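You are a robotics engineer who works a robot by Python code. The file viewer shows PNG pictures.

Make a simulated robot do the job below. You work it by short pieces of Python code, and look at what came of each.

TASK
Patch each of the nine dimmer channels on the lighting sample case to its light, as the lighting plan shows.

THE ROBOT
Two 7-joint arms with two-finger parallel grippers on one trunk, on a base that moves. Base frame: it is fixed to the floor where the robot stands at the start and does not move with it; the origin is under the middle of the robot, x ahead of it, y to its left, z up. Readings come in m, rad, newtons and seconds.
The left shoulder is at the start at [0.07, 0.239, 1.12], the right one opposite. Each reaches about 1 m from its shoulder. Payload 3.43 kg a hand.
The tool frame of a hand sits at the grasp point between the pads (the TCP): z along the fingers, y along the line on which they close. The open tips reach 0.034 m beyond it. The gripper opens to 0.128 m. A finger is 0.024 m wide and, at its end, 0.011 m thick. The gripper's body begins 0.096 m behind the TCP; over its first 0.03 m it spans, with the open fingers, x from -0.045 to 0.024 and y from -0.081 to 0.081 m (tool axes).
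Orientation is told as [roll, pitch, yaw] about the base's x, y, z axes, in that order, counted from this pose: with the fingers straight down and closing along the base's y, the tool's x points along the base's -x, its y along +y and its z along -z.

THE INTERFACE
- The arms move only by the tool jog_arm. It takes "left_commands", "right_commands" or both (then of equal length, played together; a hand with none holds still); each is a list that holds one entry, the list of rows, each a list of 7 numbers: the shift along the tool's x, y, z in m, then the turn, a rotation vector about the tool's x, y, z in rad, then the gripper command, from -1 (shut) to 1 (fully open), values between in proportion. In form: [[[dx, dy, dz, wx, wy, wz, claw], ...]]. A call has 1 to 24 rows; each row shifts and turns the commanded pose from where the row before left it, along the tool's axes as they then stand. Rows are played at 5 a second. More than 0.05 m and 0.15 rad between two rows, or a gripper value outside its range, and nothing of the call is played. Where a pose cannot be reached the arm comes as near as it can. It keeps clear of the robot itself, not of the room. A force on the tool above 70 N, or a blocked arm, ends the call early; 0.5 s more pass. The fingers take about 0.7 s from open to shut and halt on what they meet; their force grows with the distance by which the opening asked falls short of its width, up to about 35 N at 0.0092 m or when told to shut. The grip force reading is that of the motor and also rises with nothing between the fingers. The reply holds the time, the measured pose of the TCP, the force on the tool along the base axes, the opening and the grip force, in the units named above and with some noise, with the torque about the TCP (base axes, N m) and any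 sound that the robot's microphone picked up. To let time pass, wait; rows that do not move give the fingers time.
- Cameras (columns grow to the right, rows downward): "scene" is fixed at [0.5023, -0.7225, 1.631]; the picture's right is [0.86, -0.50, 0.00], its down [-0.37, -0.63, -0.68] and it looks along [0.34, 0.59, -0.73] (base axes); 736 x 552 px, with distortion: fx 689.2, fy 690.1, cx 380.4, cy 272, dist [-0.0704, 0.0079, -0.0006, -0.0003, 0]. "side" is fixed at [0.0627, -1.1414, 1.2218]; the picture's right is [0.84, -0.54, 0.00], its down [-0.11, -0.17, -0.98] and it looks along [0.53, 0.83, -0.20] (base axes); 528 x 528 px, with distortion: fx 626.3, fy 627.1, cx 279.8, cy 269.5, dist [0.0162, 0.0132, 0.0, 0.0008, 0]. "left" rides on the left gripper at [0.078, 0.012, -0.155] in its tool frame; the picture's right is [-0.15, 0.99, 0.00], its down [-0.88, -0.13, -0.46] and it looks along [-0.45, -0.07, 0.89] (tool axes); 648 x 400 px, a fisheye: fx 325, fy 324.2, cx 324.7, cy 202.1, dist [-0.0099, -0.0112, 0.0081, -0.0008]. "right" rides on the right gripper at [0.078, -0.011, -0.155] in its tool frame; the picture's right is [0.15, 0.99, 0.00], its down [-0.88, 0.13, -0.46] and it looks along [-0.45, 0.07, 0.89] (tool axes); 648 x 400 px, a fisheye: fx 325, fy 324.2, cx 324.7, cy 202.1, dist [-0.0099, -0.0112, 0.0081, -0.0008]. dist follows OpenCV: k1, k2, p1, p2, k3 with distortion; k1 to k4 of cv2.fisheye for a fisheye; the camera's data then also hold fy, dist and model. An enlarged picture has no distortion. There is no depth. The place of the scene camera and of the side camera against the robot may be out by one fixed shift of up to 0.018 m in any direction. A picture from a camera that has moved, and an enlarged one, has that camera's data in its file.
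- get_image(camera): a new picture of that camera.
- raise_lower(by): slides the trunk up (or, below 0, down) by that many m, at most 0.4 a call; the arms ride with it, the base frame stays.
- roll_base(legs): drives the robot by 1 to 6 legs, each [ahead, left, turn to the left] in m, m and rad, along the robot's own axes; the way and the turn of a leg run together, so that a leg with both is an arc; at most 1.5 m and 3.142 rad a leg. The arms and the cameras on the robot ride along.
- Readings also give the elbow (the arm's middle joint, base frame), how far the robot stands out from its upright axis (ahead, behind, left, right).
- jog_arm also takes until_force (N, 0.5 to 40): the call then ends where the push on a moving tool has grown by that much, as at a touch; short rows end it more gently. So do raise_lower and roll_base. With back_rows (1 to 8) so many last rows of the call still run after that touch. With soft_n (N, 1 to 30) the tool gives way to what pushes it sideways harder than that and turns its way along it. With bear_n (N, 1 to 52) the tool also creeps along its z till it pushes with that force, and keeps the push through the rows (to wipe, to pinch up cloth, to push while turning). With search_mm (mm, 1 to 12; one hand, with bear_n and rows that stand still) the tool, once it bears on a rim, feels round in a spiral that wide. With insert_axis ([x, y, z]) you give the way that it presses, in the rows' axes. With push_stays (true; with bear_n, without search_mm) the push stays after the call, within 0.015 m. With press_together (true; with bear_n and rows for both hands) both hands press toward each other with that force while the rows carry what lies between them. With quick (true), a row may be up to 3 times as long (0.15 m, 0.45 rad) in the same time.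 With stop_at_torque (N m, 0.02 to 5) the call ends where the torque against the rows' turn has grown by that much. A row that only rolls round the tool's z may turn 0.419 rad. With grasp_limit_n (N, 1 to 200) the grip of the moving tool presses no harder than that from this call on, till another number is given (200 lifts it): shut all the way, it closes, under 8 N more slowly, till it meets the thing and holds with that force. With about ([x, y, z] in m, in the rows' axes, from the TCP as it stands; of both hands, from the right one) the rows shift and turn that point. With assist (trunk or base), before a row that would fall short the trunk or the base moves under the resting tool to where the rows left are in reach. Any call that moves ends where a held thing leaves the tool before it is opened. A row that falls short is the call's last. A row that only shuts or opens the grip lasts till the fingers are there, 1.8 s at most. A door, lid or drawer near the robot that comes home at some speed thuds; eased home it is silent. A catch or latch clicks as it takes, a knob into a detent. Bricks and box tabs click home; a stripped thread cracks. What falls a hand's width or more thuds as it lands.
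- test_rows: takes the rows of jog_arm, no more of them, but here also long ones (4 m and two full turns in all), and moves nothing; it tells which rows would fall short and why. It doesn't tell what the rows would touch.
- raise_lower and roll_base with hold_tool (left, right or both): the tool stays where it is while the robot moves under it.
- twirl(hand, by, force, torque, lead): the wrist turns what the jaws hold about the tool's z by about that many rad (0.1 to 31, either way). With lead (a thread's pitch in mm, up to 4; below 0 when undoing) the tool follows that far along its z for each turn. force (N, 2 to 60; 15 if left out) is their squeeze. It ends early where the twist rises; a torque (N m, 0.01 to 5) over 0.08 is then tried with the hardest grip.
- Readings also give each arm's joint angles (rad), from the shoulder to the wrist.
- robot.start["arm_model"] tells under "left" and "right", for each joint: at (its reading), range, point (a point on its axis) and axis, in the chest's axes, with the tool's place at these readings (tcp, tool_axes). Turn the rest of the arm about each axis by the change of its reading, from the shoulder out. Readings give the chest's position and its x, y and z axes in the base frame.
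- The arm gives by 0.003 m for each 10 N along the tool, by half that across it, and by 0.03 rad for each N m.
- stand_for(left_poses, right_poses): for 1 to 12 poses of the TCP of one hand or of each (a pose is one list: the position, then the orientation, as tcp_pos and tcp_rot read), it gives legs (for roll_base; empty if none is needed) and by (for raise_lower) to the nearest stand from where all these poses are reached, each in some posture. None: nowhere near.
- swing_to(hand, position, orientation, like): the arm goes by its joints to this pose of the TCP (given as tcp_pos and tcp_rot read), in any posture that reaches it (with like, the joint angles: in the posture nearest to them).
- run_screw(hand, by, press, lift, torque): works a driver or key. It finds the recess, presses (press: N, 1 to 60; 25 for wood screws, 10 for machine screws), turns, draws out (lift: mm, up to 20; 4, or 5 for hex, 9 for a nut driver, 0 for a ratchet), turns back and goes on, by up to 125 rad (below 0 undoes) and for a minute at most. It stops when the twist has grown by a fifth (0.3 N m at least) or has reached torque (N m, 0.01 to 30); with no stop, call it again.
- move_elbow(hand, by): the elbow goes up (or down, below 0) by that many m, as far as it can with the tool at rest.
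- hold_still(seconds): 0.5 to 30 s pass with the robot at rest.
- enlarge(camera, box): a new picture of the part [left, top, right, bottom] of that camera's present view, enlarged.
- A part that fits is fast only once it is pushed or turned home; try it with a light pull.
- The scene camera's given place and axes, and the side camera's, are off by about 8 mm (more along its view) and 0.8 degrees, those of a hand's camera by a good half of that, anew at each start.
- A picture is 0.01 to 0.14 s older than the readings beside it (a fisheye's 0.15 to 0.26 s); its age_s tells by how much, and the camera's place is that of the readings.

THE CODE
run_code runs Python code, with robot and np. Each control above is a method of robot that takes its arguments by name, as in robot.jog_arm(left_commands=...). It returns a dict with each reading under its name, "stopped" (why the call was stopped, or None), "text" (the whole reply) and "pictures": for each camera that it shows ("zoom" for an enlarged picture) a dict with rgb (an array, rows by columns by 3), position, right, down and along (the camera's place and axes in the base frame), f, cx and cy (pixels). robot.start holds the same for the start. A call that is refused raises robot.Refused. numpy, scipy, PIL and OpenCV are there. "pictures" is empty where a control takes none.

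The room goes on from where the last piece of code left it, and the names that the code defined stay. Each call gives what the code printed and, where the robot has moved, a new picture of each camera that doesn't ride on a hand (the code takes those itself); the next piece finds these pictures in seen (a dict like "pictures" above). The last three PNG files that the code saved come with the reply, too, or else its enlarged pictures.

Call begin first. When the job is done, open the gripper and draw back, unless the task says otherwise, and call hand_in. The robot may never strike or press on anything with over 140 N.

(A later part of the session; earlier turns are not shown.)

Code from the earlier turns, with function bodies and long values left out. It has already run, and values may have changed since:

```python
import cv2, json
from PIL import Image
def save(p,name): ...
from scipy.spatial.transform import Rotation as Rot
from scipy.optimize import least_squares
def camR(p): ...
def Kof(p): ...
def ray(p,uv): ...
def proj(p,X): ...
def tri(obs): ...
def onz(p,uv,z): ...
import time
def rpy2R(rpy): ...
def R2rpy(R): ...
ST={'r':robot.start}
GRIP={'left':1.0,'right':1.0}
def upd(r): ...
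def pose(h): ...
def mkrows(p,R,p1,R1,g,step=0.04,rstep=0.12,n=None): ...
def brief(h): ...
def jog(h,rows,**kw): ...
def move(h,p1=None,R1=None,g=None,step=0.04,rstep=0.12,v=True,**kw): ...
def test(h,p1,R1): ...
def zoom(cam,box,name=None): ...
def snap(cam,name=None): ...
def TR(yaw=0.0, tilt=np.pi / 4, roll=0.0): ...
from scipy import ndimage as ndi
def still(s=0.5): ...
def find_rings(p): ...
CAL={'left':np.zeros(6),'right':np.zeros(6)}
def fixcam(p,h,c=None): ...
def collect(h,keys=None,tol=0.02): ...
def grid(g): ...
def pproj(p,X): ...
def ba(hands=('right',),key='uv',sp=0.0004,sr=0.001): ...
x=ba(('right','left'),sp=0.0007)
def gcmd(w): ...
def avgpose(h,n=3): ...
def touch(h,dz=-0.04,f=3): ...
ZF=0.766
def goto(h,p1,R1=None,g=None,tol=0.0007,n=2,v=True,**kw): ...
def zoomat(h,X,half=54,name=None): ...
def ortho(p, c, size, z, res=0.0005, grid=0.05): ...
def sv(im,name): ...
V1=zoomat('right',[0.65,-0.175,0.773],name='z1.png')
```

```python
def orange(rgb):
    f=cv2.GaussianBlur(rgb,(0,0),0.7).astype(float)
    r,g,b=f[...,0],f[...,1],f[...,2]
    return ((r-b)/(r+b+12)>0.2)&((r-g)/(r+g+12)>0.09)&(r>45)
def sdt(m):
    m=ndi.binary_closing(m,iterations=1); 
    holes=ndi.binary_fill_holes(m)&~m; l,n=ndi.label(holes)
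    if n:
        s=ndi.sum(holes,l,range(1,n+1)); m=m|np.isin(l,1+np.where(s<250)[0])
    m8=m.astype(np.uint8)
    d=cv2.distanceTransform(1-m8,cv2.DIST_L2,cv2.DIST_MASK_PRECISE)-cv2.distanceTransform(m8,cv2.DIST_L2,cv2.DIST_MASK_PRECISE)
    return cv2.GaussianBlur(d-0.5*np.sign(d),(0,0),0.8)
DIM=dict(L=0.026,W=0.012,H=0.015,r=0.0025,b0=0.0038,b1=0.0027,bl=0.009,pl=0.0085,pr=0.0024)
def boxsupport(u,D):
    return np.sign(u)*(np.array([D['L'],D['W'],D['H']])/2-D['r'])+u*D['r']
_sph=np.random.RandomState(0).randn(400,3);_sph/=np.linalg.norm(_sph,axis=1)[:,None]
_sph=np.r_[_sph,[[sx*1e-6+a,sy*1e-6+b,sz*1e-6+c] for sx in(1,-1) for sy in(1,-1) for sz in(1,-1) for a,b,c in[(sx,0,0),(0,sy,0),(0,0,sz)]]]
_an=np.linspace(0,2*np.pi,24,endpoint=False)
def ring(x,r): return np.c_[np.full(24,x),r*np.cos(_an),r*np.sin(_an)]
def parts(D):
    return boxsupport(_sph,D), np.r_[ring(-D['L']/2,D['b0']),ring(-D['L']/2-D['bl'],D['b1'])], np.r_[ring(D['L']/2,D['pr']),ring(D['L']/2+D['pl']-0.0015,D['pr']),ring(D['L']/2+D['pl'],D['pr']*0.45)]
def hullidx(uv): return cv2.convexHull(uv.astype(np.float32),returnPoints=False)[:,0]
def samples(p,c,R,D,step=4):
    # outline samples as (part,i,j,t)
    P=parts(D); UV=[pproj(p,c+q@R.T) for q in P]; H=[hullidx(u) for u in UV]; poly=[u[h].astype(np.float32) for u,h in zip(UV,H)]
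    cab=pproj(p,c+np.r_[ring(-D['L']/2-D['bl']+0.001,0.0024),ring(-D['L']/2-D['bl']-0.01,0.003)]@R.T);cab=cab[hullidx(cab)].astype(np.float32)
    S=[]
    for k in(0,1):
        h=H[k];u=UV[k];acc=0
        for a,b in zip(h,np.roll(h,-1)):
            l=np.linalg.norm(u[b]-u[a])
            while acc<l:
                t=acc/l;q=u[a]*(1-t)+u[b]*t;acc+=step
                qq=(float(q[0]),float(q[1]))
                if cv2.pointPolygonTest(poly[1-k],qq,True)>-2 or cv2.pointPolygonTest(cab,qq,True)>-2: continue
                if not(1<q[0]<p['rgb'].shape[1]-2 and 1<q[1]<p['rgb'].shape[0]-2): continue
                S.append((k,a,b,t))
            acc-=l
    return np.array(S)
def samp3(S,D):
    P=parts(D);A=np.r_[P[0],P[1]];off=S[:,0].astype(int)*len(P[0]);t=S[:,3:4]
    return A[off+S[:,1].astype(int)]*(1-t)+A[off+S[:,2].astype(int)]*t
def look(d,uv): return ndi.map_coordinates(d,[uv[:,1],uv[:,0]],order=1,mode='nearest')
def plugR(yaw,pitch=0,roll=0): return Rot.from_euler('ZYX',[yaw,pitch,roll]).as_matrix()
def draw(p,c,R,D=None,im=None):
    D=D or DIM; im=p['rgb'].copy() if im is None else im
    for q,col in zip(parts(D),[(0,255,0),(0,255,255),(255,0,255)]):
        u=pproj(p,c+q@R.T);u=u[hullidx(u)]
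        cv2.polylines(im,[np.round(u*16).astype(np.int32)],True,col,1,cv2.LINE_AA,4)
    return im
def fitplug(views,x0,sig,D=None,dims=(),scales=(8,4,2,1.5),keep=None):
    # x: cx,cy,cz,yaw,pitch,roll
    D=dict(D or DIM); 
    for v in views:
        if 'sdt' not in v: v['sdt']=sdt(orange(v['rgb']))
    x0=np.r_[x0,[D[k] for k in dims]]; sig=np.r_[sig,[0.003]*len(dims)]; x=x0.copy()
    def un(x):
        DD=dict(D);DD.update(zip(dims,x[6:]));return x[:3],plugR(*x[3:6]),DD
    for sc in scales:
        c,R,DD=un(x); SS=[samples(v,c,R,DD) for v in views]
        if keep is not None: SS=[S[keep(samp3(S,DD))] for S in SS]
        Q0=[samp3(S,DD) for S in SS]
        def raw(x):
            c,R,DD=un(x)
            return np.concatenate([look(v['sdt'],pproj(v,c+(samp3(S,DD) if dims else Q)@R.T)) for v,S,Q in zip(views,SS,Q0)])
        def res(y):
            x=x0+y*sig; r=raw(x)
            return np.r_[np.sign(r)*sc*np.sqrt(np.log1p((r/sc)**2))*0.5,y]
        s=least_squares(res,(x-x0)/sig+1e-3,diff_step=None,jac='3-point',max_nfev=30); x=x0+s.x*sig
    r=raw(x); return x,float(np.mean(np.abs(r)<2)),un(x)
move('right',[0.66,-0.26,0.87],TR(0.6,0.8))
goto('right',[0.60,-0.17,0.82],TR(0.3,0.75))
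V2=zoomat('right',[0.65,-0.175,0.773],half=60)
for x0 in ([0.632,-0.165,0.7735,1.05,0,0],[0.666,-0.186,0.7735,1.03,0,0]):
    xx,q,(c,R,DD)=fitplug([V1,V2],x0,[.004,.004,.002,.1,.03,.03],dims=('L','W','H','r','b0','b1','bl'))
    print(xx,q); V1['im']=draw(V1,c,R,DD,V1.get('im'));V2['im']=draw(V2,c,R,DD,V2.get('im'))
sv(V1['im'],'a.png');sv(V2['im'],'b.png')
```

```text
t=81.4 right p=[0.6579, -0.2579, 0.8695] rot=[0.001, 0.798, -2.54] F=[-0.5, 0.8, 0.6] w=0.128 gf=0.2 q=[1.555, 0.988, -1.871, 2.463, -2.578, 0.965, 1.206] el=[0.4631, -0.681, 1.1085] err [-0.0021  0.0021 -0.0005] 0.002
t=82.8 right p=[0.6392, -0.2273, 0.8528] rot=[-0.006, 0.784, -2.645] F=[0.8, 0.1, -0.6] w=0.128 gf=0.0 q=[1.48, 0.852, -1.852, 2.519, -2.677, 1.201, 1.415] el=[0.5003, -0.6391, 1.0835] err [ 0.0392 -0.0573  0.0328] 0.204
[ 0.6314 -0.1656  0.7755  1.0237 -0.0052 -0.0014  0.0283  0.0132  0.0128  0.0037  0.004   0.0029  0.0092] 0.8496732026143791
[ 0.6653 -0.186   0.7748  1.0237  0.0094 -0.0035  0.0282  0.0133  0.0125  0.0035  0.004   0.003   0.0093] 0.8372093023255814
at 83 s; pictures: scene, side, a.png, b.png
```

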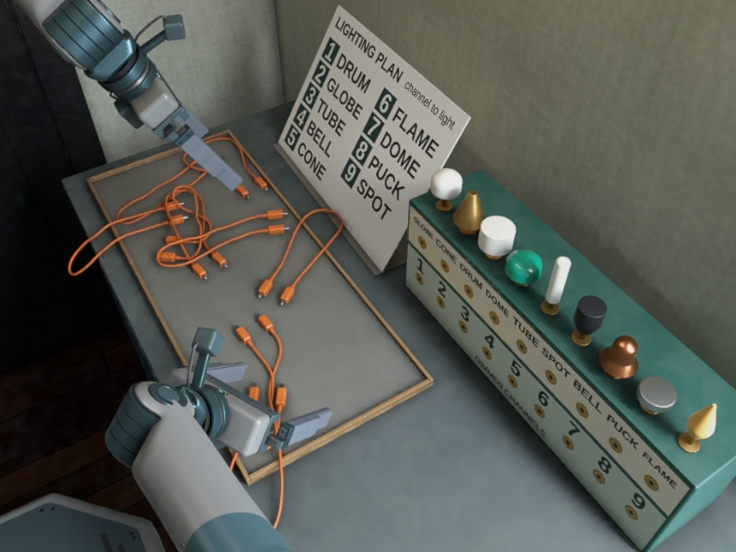

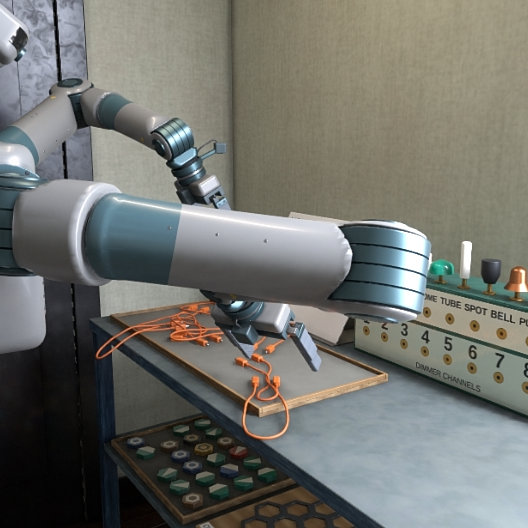

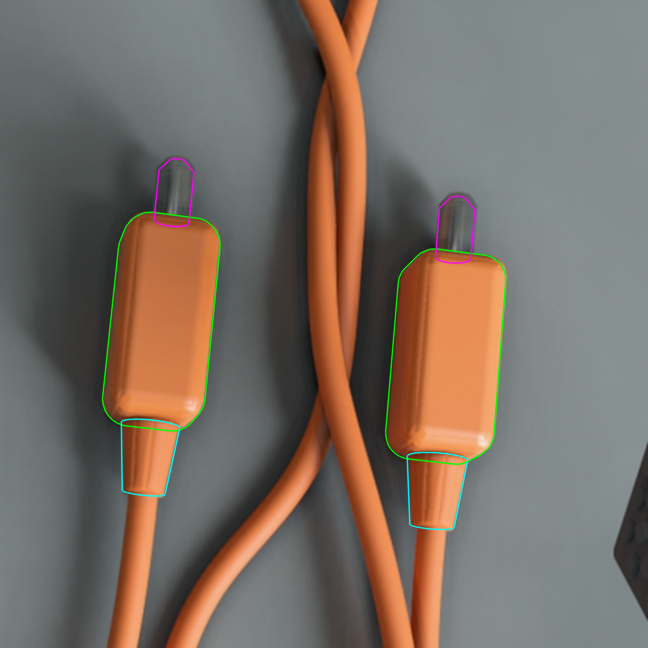

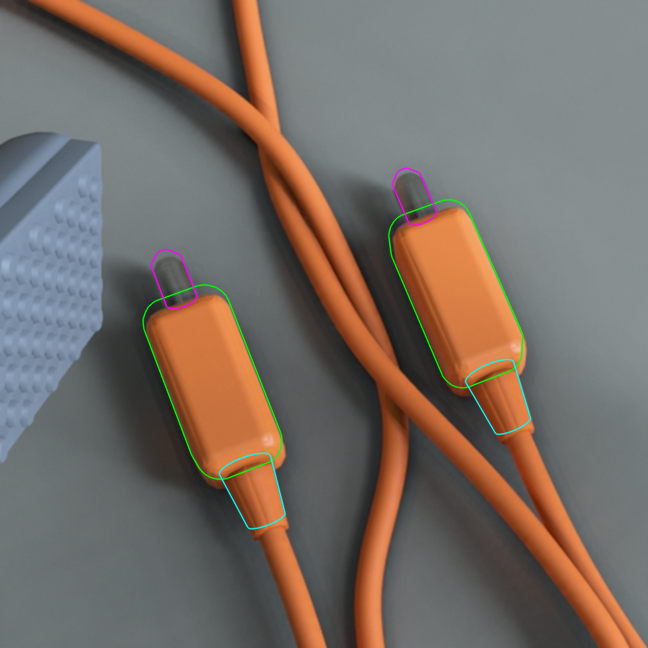

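```python
move('right',[0.68,-0.35,1.0],TR(0.2,0.7))
r=upd(robot.raise_lower(by=0.12)); print(brief('right'),brief('left'))
for h in('right','left'):
    q=np.array(ST['r'][h+'_joint angles']); q[4]+=np.pi; q[5]*=-1; q[6]-=np.pi
    try:
        r=upd(robot.swing_to(hand=h,position=ST['r'][h+'_tcp_pos'],orientation=ST['r'][h+'_tcp_rot'],like=[float(a) for a in q])); print(r['stopped'],brief(h))
    except robot.Refused as e: print('ref',e)
print(ST['r']['text'])
```

```text
t=83.6 right p=[0.6451, -0.2393, 0.8669] rot=[-0.011, 0.771, -2.675] F=[-0.3, 0.3, 0.0] w=0.128 gf=0.2 q=[1.546, 0.878, -1.847, 2.52, -2.594, 1.187, 1.408] el=[0.496, -0.6504, 1.0994] err [-0.0349  0.1107 -0.1331] 0.283
t=85.8 right p=[0.6468, -0.2394, 0.9873] rot=[-0.011, 0.771, -2.675] F=[0.0, -0.2, 0.5] w=0.128 gf=0.1 q=[1.548, 0.878, -1.843, 2.52, -2.587, 1.19, 1.407] el=[0.4969, -0.649, 1.2132] t=85.8 left p=[0.7041, 0.1002, 1.1371] rot=[0.002, 0.499, 3.14] F=[-0.9, 0.2, 0.1] w=0.1279 gf=0.0 q=[2.231, 0.744, -2.051, 2.224, -1.707, 1.203, 1.475] el=[0.4731, 0.4093, 1.4299]
None t=91.7 right p=[0.6467, -0.2391, 0.9877] rot=[-0.016, 0.771, -2.679] F=[0.0, 0.0, 0.5] w=0.128 gf=0.0 q=[1.534, 0.88, -1.836, 2.517, 0.548, -1.189, -1.738] el=[0.4951, -0.6505, 1.2188]
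None t=97.8 left p=[0.7043, 0.1017, 1.1376] rot=[0.001, 0.499, -3.141] F=[0.1, -0.2, -0.3] w=0.1279 gf=0.0 q=[2.203, 0.756, -2.025, 2.225, 1.419, -1.225, -1.665] el=[0.4756, 0.4112, 1.4182]
time: 97.8
left_tcp_pos: [0.7043, 0.1017, 1.1376]
left_tcp_rot: [0.001, 0.499, -3.141]
left_contact_force: [0.1, -0.2, -0.3]
left_wrist_torque: [0.02, 0.02, -0.03]
left_gripper_width: 0.1279
left_grip_force: 0.0
left_joint angles: [2.203, 0.756, -2.025, 2.225, 1.419, -1.225, -1.665]
left_elbow: [0.4756, 0.4112, 1.4182]
right_tcp_pos: [0.6467, -0.239, 0.9878]
right_tcp_rot: [-0.016, 0.771, -2.679]
right_contact_force: [-0.3, -0.5, 0.7]
right_wrist_torque: [0.0, 0.02, 0.0]
right_gripper_width: 0.128
right_grip_force: 0.0
right_joint angles: [1.534, 0.88, -1.836, 2.517, 0.548, -1.189, -1.737]
right_elbow: [0.4951, -0.6505, 1.2188]
trunk travel left (down, up): [-0.715, 0.225]
robot x, y, heading: [0.132, -0.0997, -0.001]
stands out: [0.603, 0.299, 0.593, 0.626]
chest position: [0.1336, -0.0999, 1.2365]
chest axes: [[1.0, 0.0, -0.0036], [0.0, 1.0, 0.0001], [0.0036, -0.0001, 1.0]]
at 98 s; pictures: scene, side
```

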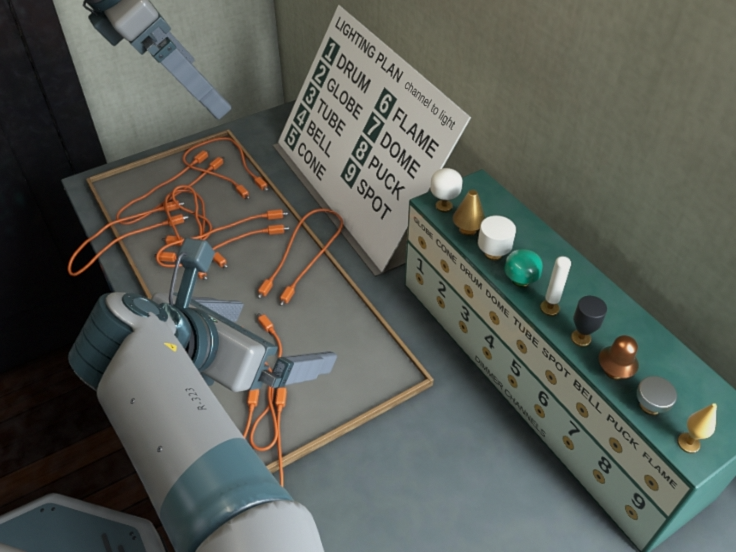

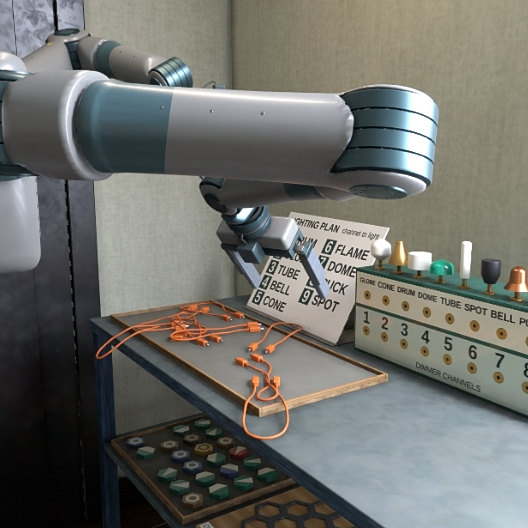

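```python
r=test('right',[0.70,-0.45,0.95],TR()); print({k:v for k,v in r.items() if k!='text'})
r=test('right',[0.55,-0.3,1.05],TR()); print({k:v for k,v in r.items() if k!='text'})
move('right',[0.72,-0.45,0.95],TR())
move('left',[0.68,0.22,1.0],TR(0,0.35)); still()
M1=zoomat('left',[0.68,0.27,0.773],half=125,name='z1.png')
sv(ortho(M1,[0.68,0.25],[0.44,0.46],0.773,0.0006),'o1.png')
snap('left','l.png')
```

```text
every row is in reach
{'stopped': None, 'every row is in reach': '', 'pictures': {}}
right hand would fall short: row 1, 2 (row 1: joint 4 at its end (1 is at the shoulder); short by 0.065 m and 0.244 rad; the last pose is in reach with the trunk moved by -0.3 m; with assist the robot looks for a place from which the rows are in reach)
{'stopped': None, 'right hand would fall short': 'row 1, 2 (row 1: joint 4 at its end (1 is at the shoulder); short by 0.065 m and 0.244 rad; the last pose is in reach with the trunk moved by -0.3 m; with assist the robot looks for a place from which the rows are in reach)', 'pictures': {}}
t=99.6 right p=[0.7213, -0.4512, 0.9509] rot=[0.001, 0.789, -3.139] F=[0.6, -0.4, 0.5] w=0.128 gf=0.0 q=[1.459, 1.21, -1.824, 2.285, 0.492, -1.077, -1.724] el=[0.3782, -0.73, 1.2063] err [ 0.0013 -0.0012  0.0009] 0.004
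t=101.3 left p=[0.6797, 0.2185, 1.0009] rot=[0.002, 0.348, 3.136] F=[-0.3, 0.7, 0.6] w=0.1279 gf=0.0 q=[2.009, 1.037, -2.166, 2.225, 1.271, -1.133, -1.902] el=[0.4228, 0.4939, 1.3237] err [-0.0003 -0.0015  0.0009] 0.007
at 102 s; pictures: scene, side, z1.png, o1.png, l.png
```

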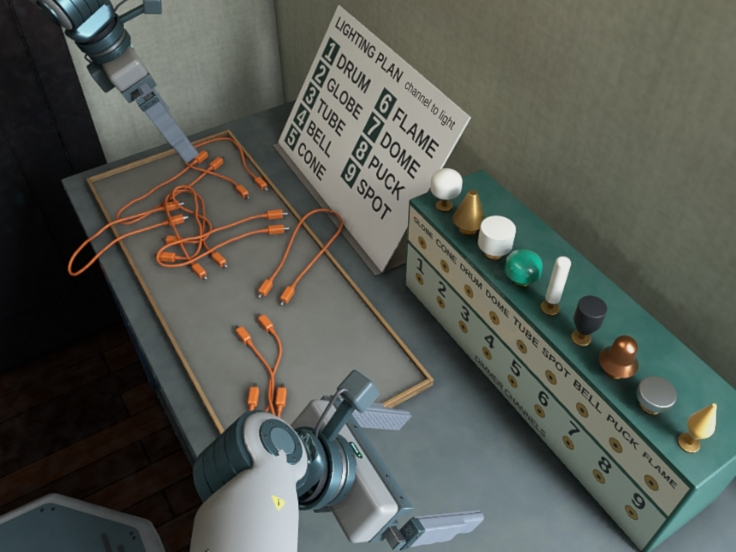

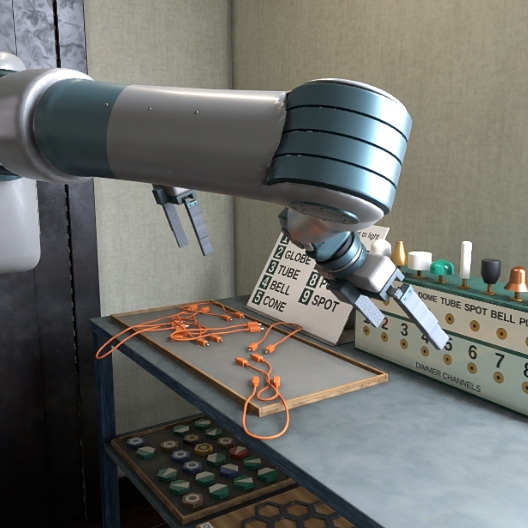

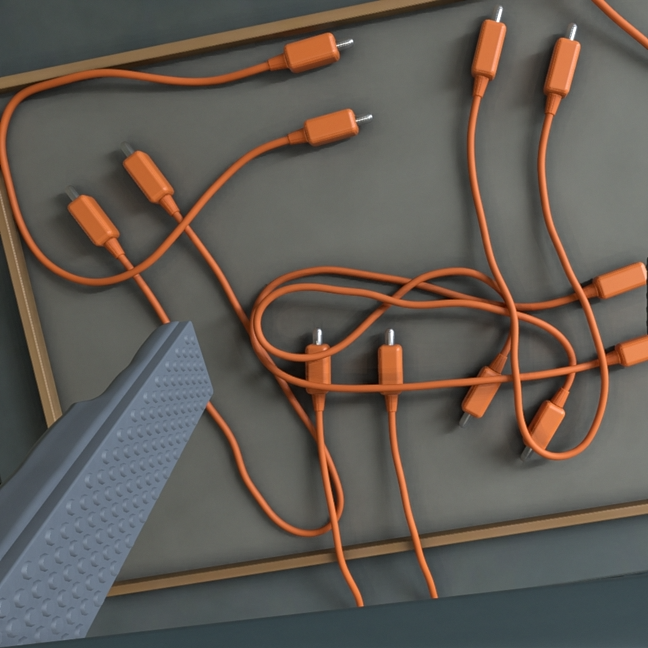

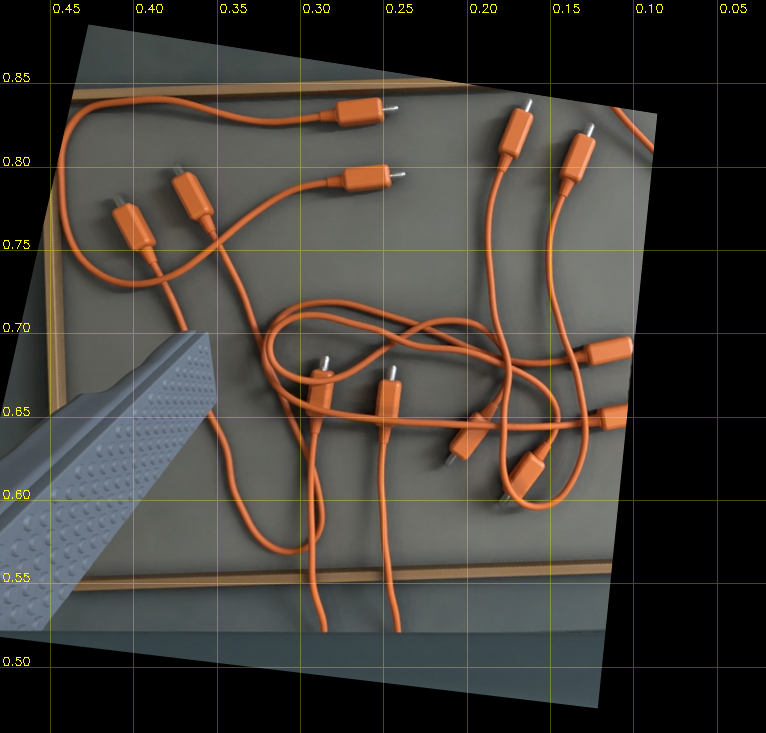

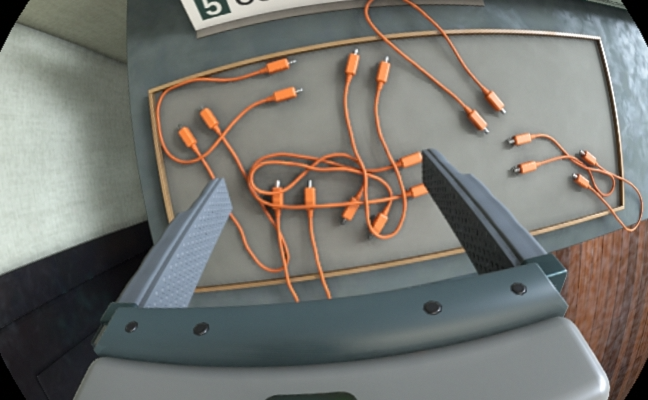

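```python
DIM.update(L=0.0281,W=0.0131,H=0.0131,r=0.0033,b0=0.004,b1=0.003,bl=0.0093,pl=0.0088)
HP=0.0063
class Halt(Exception): pass
def reach(h,p1,R1,v=True):
    p,R=pose(h)
    rows=mkrows(p,R,np.array(p1,float),R1,GRIP[h],0.05,0.15)
    if len(rows)>24: rows=mkrows(p,R,np.array(p1,float),R1,GRIP[h],n=24)
    t=robot.test_rows(**{h+'_commands':[rows]})['text']
    ok='every row is in reach' in t
    if not ok and v: print(t)
    return ok
def mv(h,p1=None,R1=None,g=None,v=False,tol=0.012,**kw):
    p,R=pose(h); p1=p if p1 is None else np.array(p1,float); R1=R if R1 is None else R1
    if not reach(h,p1,R1): raise Halt('out of reach')
    r=move(h,p1,R1,g,v=v,**kw); p,R=pose(h)
    if r['stopped']: raise Halt('stopped '+brief(h))
    if np.linalg.norm(p-p1)>tol or np.linalg.norm(Rot.from_matrix(R.T@R1).as_rotvec())>0.06: raise Halt('short '+brief(h))
    return r
def go(h,p1,R1=None,g=None,v=False,**kw):
    R1=pose(h)[1] if R1 is None else R1
    if not reach(h,p1,R1): raise Halt('out of reach')
    if not goto(h,p1,R1,g,v=v,**kw): raise Halt('goto failed')
def hv(yaw): return np.array([np.cos(yaw),np.sin(yaw),0])
UP=np.array([0,0,1.])
def coarse(view,xy,yaw,zc,span=0.016,yspan=0.5):
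    # template search in a top view
    res=0.0005; size=2*span+0.06
    im=ortho(view,xy,[size,size],zc,res,None); m=orange(im).astype(np.float32); best=None
    n=101; g=(n//2-np.arange(n))*res; X,Y=np.meshgrid(g,g,indexing='ij')
    for a in yaw+np.arange(-yspan,yspan+1e-6,0.07):
        u=X*np.cos(a)+Y*np.sin(a); w=-X*np.sin(a)+Y*np.cos(a)
        body=(abs(u)<0.0135)&(abs(w)<0.0063); boot=(u<0)&(u>-0.023)&(abs(w)<0.003)
        outer=(u<0.021)&(u>-0.023)&(abs(w)<0.0115)&~((abs(u)<0.015)&(abs(w)<0.008))&~((u<0)&(abs(w)<0.005))
        T=((body|boot).astype(np.float32)-0.7*outer).astype(np.float32)/(body|boot).sum()
        S=cv2.matchTemplate(m,T,cv2.TM_CCORR); i,j=np.unravel_index(S.argmax(),S.shape)
        if best is None or S[i,j]>best[0]: best=(S[i,j],xy[0]+size/2-(i+n//2)*res,xy[1]+size/2-(j+n//2)*res,a)
    return best
def crop(im,uv,half=150):
    H,W=im.shape[:2]; u=int(np.clip(uv[0]-half,0,W-2*half));v=int(np.clip(uv[1]-half,0,H-2*half)); return im[v:v+2*half,u:u+2*half]
def locate(h,xy,yaw,zf=ZF,span=0.016,yspan=0.5,sig=None,name='fit.png',half=54):
    zc=zf+HP; V=zoomat(h,[xy[0],xy[1],zc],half=half)
    b=coarse(V,xy,yaw,zc,span,yspan)
    x,q,(c,R,D)=fitplug([V],[b[1],b[2],zc,b[3],0,0],sig or [.003,.003,.00005,.08,.004,.02],scales=(6,3,1.5))
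    print('locate',x.round(4),'q',round(q,2),'coarse',round(float(b[0]),2))
    V['im']=draw(V,c,R)
    if name: sv(V['im'],name)
    return x,q,V
def grasp_pose(x,zf=ZF,back=0.006,clear=0.0012,tilt=np.pi/4):
    # lowest finger corner goes 'back' behind the plug centre, 'clear' over the floor
    R=TR(x[3],tilt); corner=np.array([x[0],x[1],zf+clear])-back*hv(x[3])
    return corner-R@np.array([-0.012,0,0.034]),R
def hover(h,xy,yaw,zf=ZF,w=0.05,tilt=np.pi/4,backoff=0.025,up=0.03):
    p,R=grasp_pose([xy[0],xy[1],0,yaw],zf,tilt=tilt); p=p-backoff*hv(yaw)+up*UP
    mv(h,p+0.05*UP,R,g=gcmd(w)); mv(h,p,R); still()
mv('left',[0.66,0.25,1.0],TR(0,0.5))
mv('right',[0.72,-0.25,0.93],TR(0.9))
hover('right',[0.70,-0.07],1.6)
xB,q,V=locate('right',[0.70,-0.07],1.6)
snap('right','r.png')
```

```text
Traceback (most recent call last):
  File "code19", line 59, in <module>
    xB,q,V=locate('right',[0.70,-0.07],1.6)
           ~~~~~~^^^^^^^^^^^^^^^^^^^^^^^^^^
  File "code19", line 43, in locate
    b=coarse(V,xy,yaw,zc,span,yspan)
  File "code19", line 36, in coarse
    S=cv2.matchTemplate(m,T,cv2.TM_CCORR); i,j=np.unravel_index(S.argmax(),S.shape)
cv2.error: OpenCV(4.12.0) /io/opencv/modules/imgproc/src/templmatch.cpp:1168: error: (-215:Assertion failed) (depth == CV_8U || depth == CV_32F) && type == _templ.type() && _img.dims() <= 2 in function 'matchTemplate'
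at 109 s; pictures: scene, side, 278_zoom.png
```

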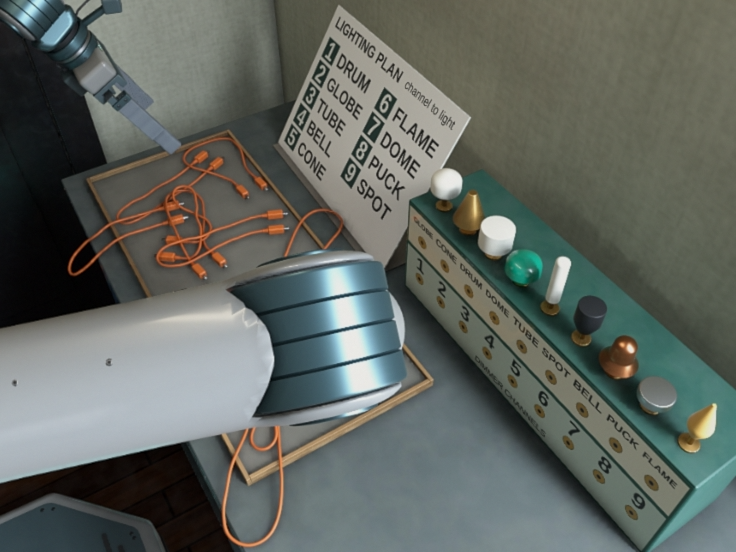

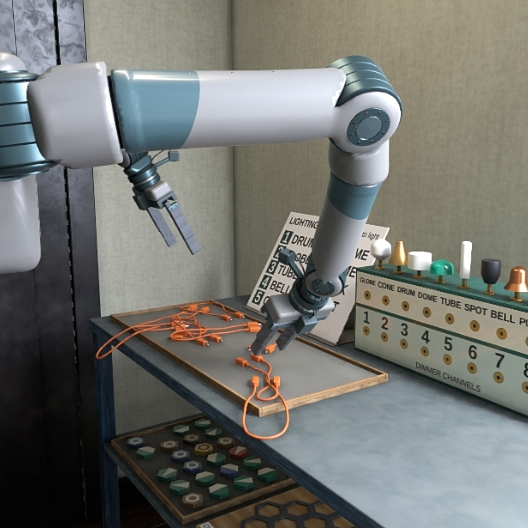

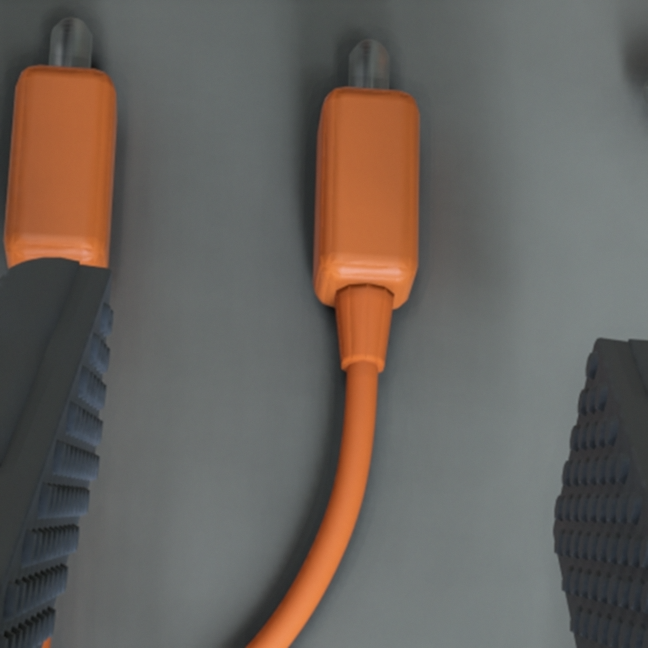

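```python
def coarse(view,xy,yaw,zc,span=0.016,yspan=0.5):
    res=0.0005; size=2*span+0.052
    im=ortho(view,xy,[size,size],zc,res,None); m=orange(im).astype(np.float32); best=None
    n=101; g=(n//2-np.arange(n))*res; X,Y=np.meshgrid(g,g,indexing='ij')
    for a in yaw+np.arange(-yspan,yspan+1e-6,0.07):
        u=X*np.cos(a)+Y*np.sin(a); w=-X*np.sin(a)+Y*np.cos(a)
        body=(abs(u)<0.0135)&(abs(w)<0.0063); boot=(u<0)&(u>-0.023)&(abs(w)<0.003)
        outer=(u<0.021)&(u>-0.023)&(abs(w)<0.0115)&~((abs(u)<0.015)&(abs(w)<0.008))&~((u<0)&(abs(w)<0.005))
        T=(((body|boot)-0.7*outer)/(body|boot).sum()).astype(np.float32)
        S=cv2.matchTemplate(m,T,cv2.TM_CCORR); i,j=np.unravel_index(S.argmax(),S.shape)
        if best is None or S[i,j]>best[0]: best=(S[i,j],xy[0]+size/2-(i+n//2)*res,xy[1]+size/2-(j+n//2)*res,a)
    return best
t0=time.time()
xB,q,V=locate('right',[0.70,-0.07],1.6); print(time.time()-t0,brief('right'))
```

```text
locate [ 0.703  -0.0497  0.7723  1.6824 -0.0009  0.0038] q 1.0 coarse 0.86
2.2921836376190186 t=109.5 right p=[0.7018, -0.1172, 0.8307] rot=[0.002, 0.784, -1.544] F=[0.1, 0.1, 0.2] w=0.0498 gf=0.1 q=[1.716, 0.351, -2.536, 1.7, 0.459, 0.26, -2.239] el=[0.6078, -0.4686, 1.2681]
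at 109 s; pictures: fit.png
```

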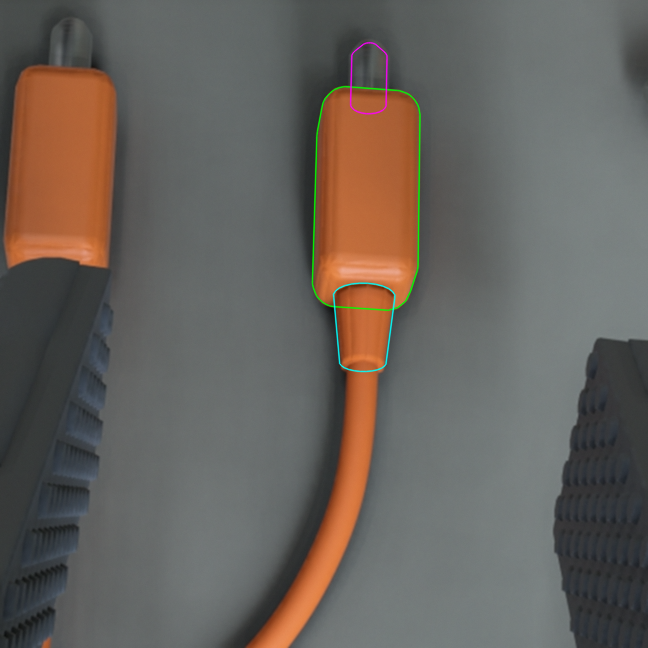

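```python
def intool(h,c,R=None):
    p,Rt=pose(h); return (Rt.T@(c-p)) if R is None else (Rt.T@(c-p),Rt.T@R)
def descend(h,x,zf=ZF,w=0.026,**kw):
    p,R=grasp_pose(x,zf,**kw)
    go(h,p+0.014*UP,R,g=gcmd(w))
    p0,R0_=pose(h)
    r=jog(h,mkrows(p0,R0_,p,R,GRIP[h],step=0.003),until_force=4); still()
    print('descend err',(pose(h)[0]-p).round(4),ST['r'][h+'_contact_force'])
def shut(h):
    GRIP[h]=-1.0; r=jog(h,[[0,0,0,0,0,0,-1.0]]*4); still(); print('shut w',ST['r'][h+'_gripper_width'],'gf',ST['r'][h+'_grip_force'],'F',ST['r'][h+'_contact_force'])
descend('right',xB)
x2,q,V=locate('right',xB[:2],xB[3],span=0.004,yspan=0.1,name='a.png')
print(intool('right',x2[:3]))
shut('right')
x3,q,V=locate('right',xB[:2],xB[3],span=0.004,yspan=0.1,name='b.png')
print(intool('right',x3[:3]))
```

```text
descend err [-0.0002  0.0005  0.001 ] [-0.3, -1.0, 0.2]
locate [ 0.7023 -0.0504  0.7723  1.6805 -0.0002  0.0017] q 1.0 coarse 1.0
[-0.0058 -0.0008  0.0345]
shut w 0.0116 gf 35.4 F [0.2, 0.0, 0.2]
locate [ 0.7022 -0.0509  0.7723  1.6653 -0.0002 -0.0744] q 0.62 coarse 0.97
[-0.0057 -0.0005  0.0343]
at 117 s; pictures: scene, side, a.png, b.png
```

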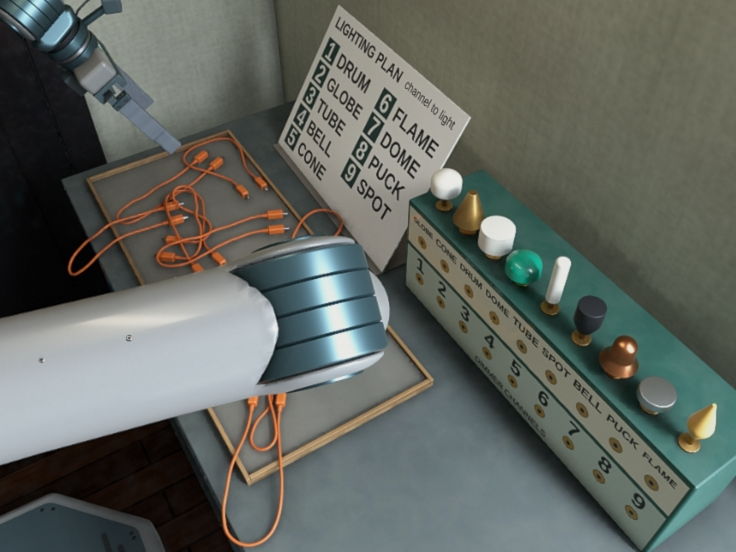

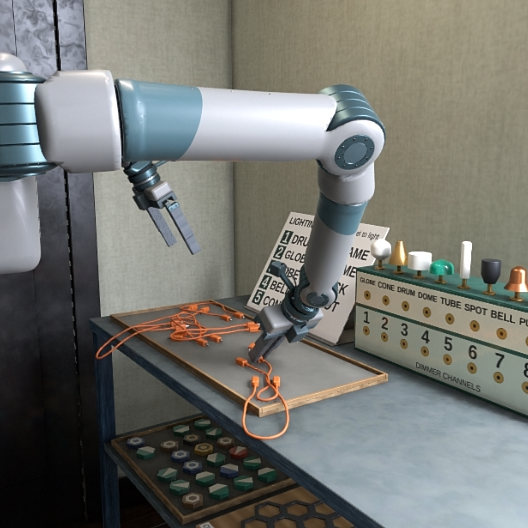

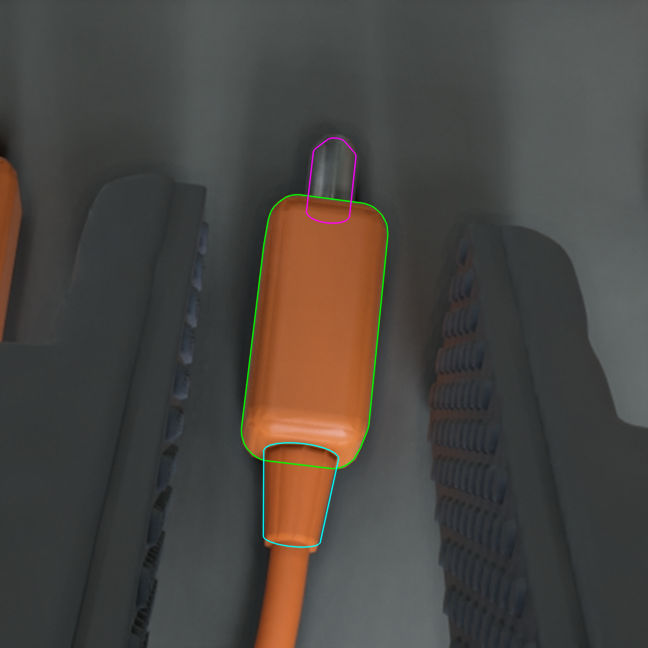

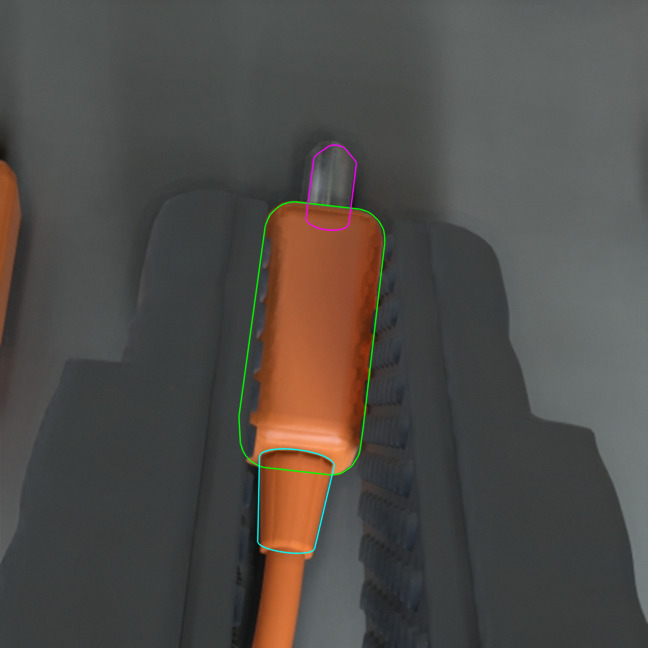

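```python
HELD={}
HELD['right']=intool('right',x2[:3],plugR(*x2[3:]))
p,R=pose('right')
mv('right',p+[0,0,0.12],R,step=0.02)
sv(snap('side')['rgb'],'a.png')
mv('right',[0.76,-0.2,0.93],TR(0.6),step=0.02,rstep=0.08)
still()
snap('right','r.png')
zoom('side',[200,250,400,450],'z.png')
```

```text
at 123 s; pictures: scene, side, a.png, r.png, z.png
```

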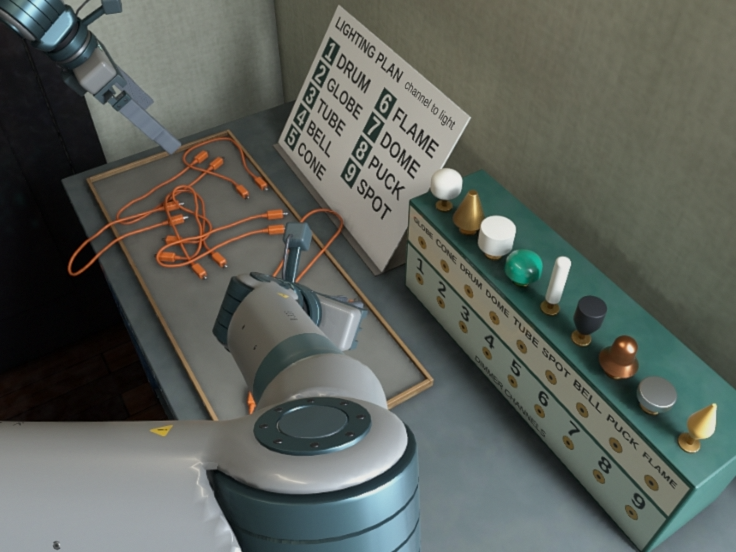

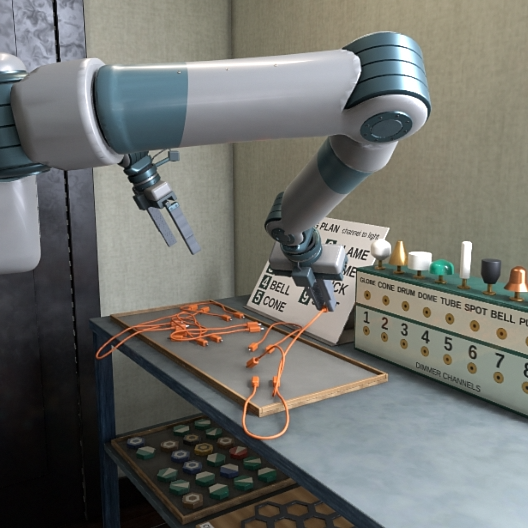

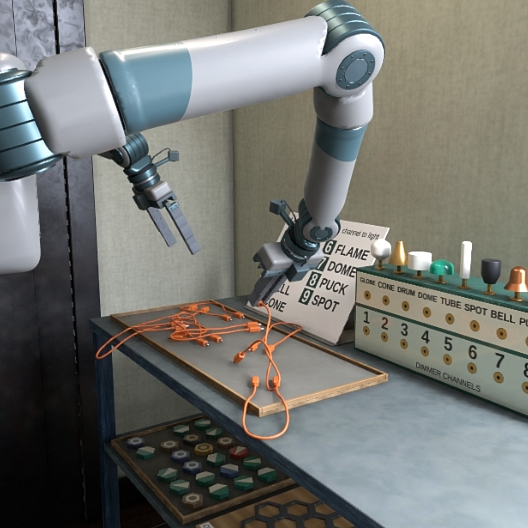

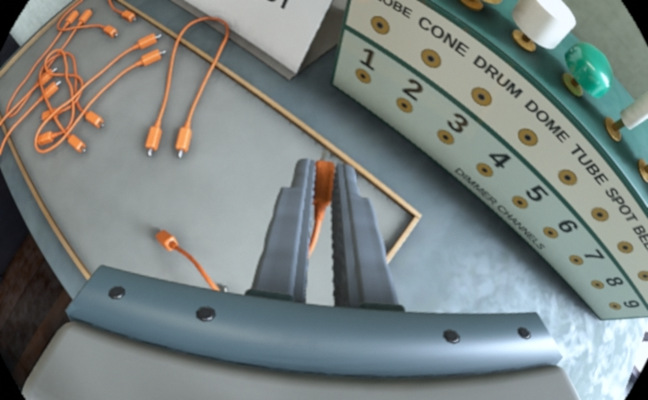

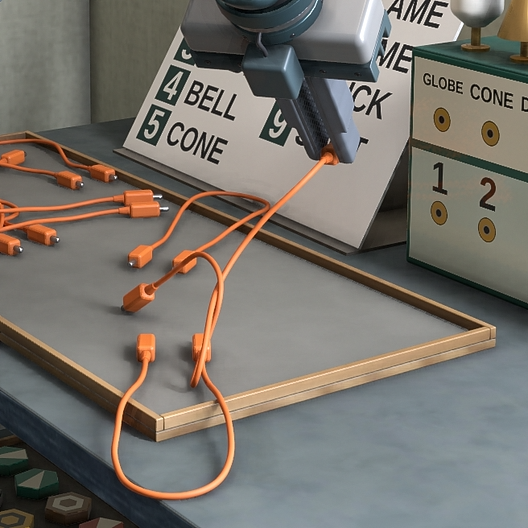

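```python
mv('right',[0.76,-0.15,1.06],TR(0.6),step=0.02)
sv(snap('side')['rgb'],'a.png')
mv('right',[0.72,-0.12,1.08],TR(0.0),step=0.02,rstep=0.08)
still(1.0)
zoom('side',[170,170,430,430],'z.png'); print(brief('right'))
```

```text
t=127.8 right p=[0.7209, -0.1209, 1.0798] rot=[0.0, 0.784, 3.137] F=[0.3, -0.1, -0.4] w=0.0116 gf=35.2 q=[2.032, 0.255, -2.03, 2.204, 0.981, -1.358, -1.047] el=[0.5827, -0.4168, 1.4117]
at 128 s; pictures: scene, side, a.png, z.png
```

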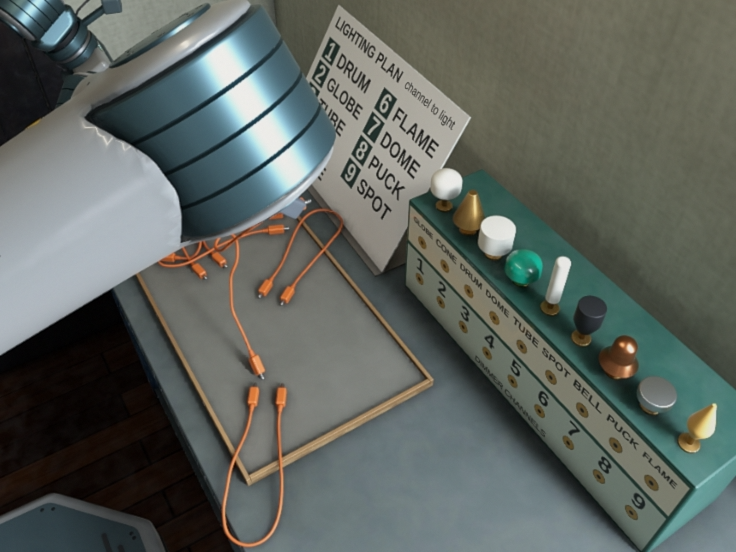

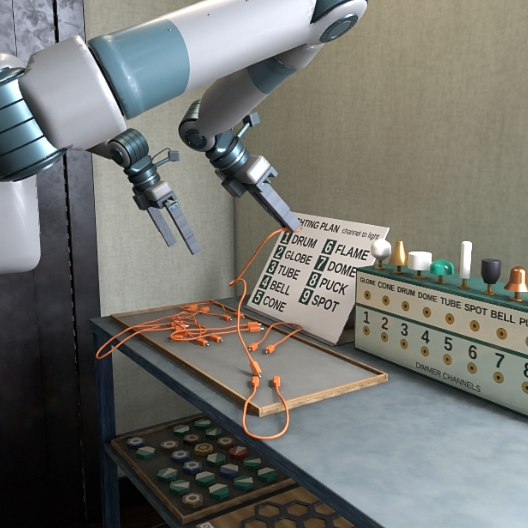

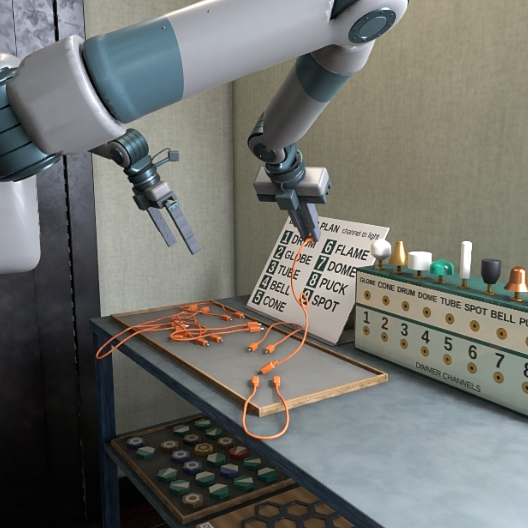

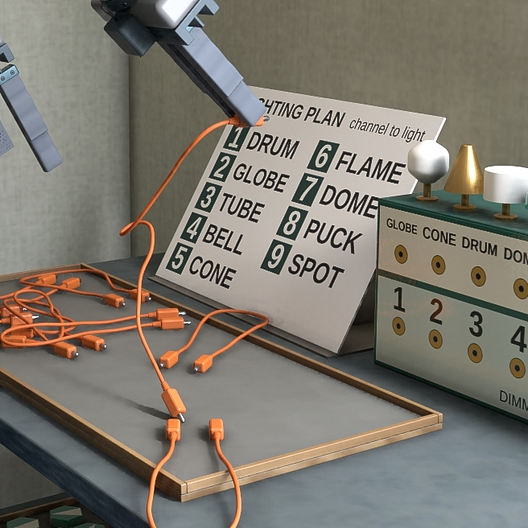

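```python
mv('right',[0.78,-0.17,0.95],TR(0.0),step=0.015)
mv('right',[0.82,-0.24,0.86],TR(0.1),step=0.015)
mv('left',[0.66,0.08,0.95],TR(-0.7,0.6))
still()
snap('left','l.png')
zoom('side',[200,280,380,460],'z.png'); print(brief('right'))
```

```text
t=135.3 right p=[0.8191, -0.2393, 0.859] rot=[0.005, 0.781, -3.04] F=[0.1, -0.2, 0.6] w=0.0116 gf=34.6 q=[1.595, 0.513, -2.204, 1.906, 0.419, -1.025, -1.257] el=[0.5846, -0.5283, 1.2224]
at 135 s; pictures: scene, side, l.png, z.png
```

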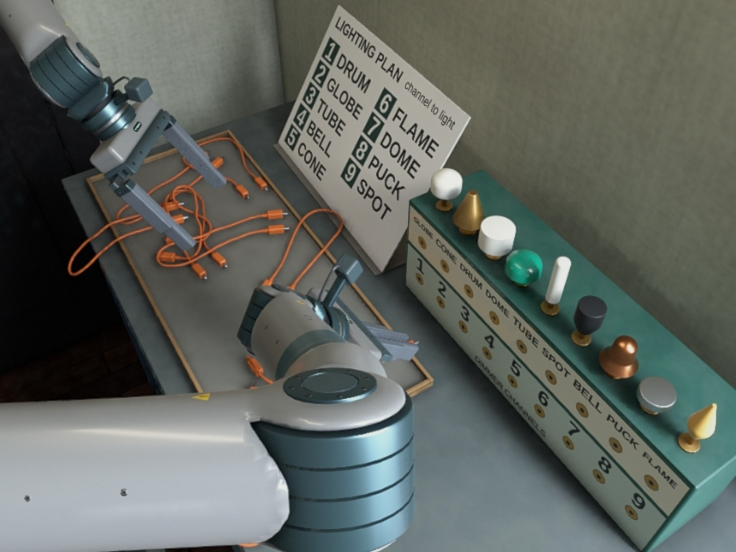

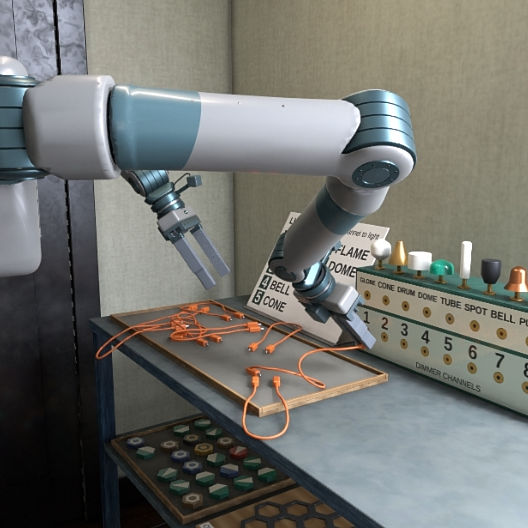

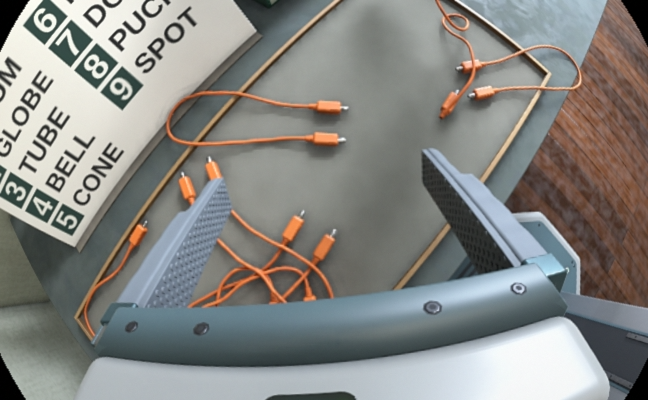

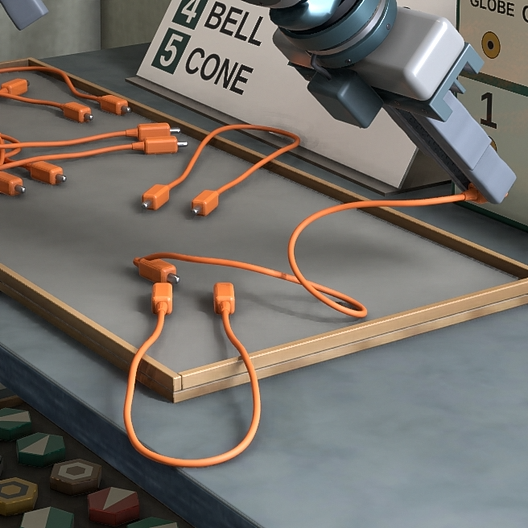

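```python
mv('left',[0.66,0.15,1.0],TR(-0.3,0.5))
mv('right',[0.76,-0.18,1.0],TR(0.0),step=0.025)
mv('right',[0.76,-0.17,1.17],TR(0.0),step=0.025)
mv('right',[0.78,-0.33,1.17],TR(0.0),step=0.02); still(1.0)
zoom('side',[200,150,460,410],'a.png')
mv('right',[0.78,-0.42,1.07],TR(0.0),step=0.02)
mv('right',[0.78,-0.58,0.95],TR(0.0),step=0.02)
mv('right',[0.78,-0.70,0.86],TR(0.0),step=0.02); still()
zoom('side',[260,260,528,528],'z.png'); print(brief('right'))
```

```text
t=153.6 right p=[0.7802, -0.6986, 0.8586] rot=[0.0, 0.787, 3.137] F=[-0.4, 0.2, 0.2] w=0.0116 gf=35.0 q=[1.569, 1.311, -2.173, 1.599, 0.726, -0.29, -2.126] el=[0.3346, -0.7464, 1.2183]
at 154 s; pictures: scene, side, a.png, z.png
```

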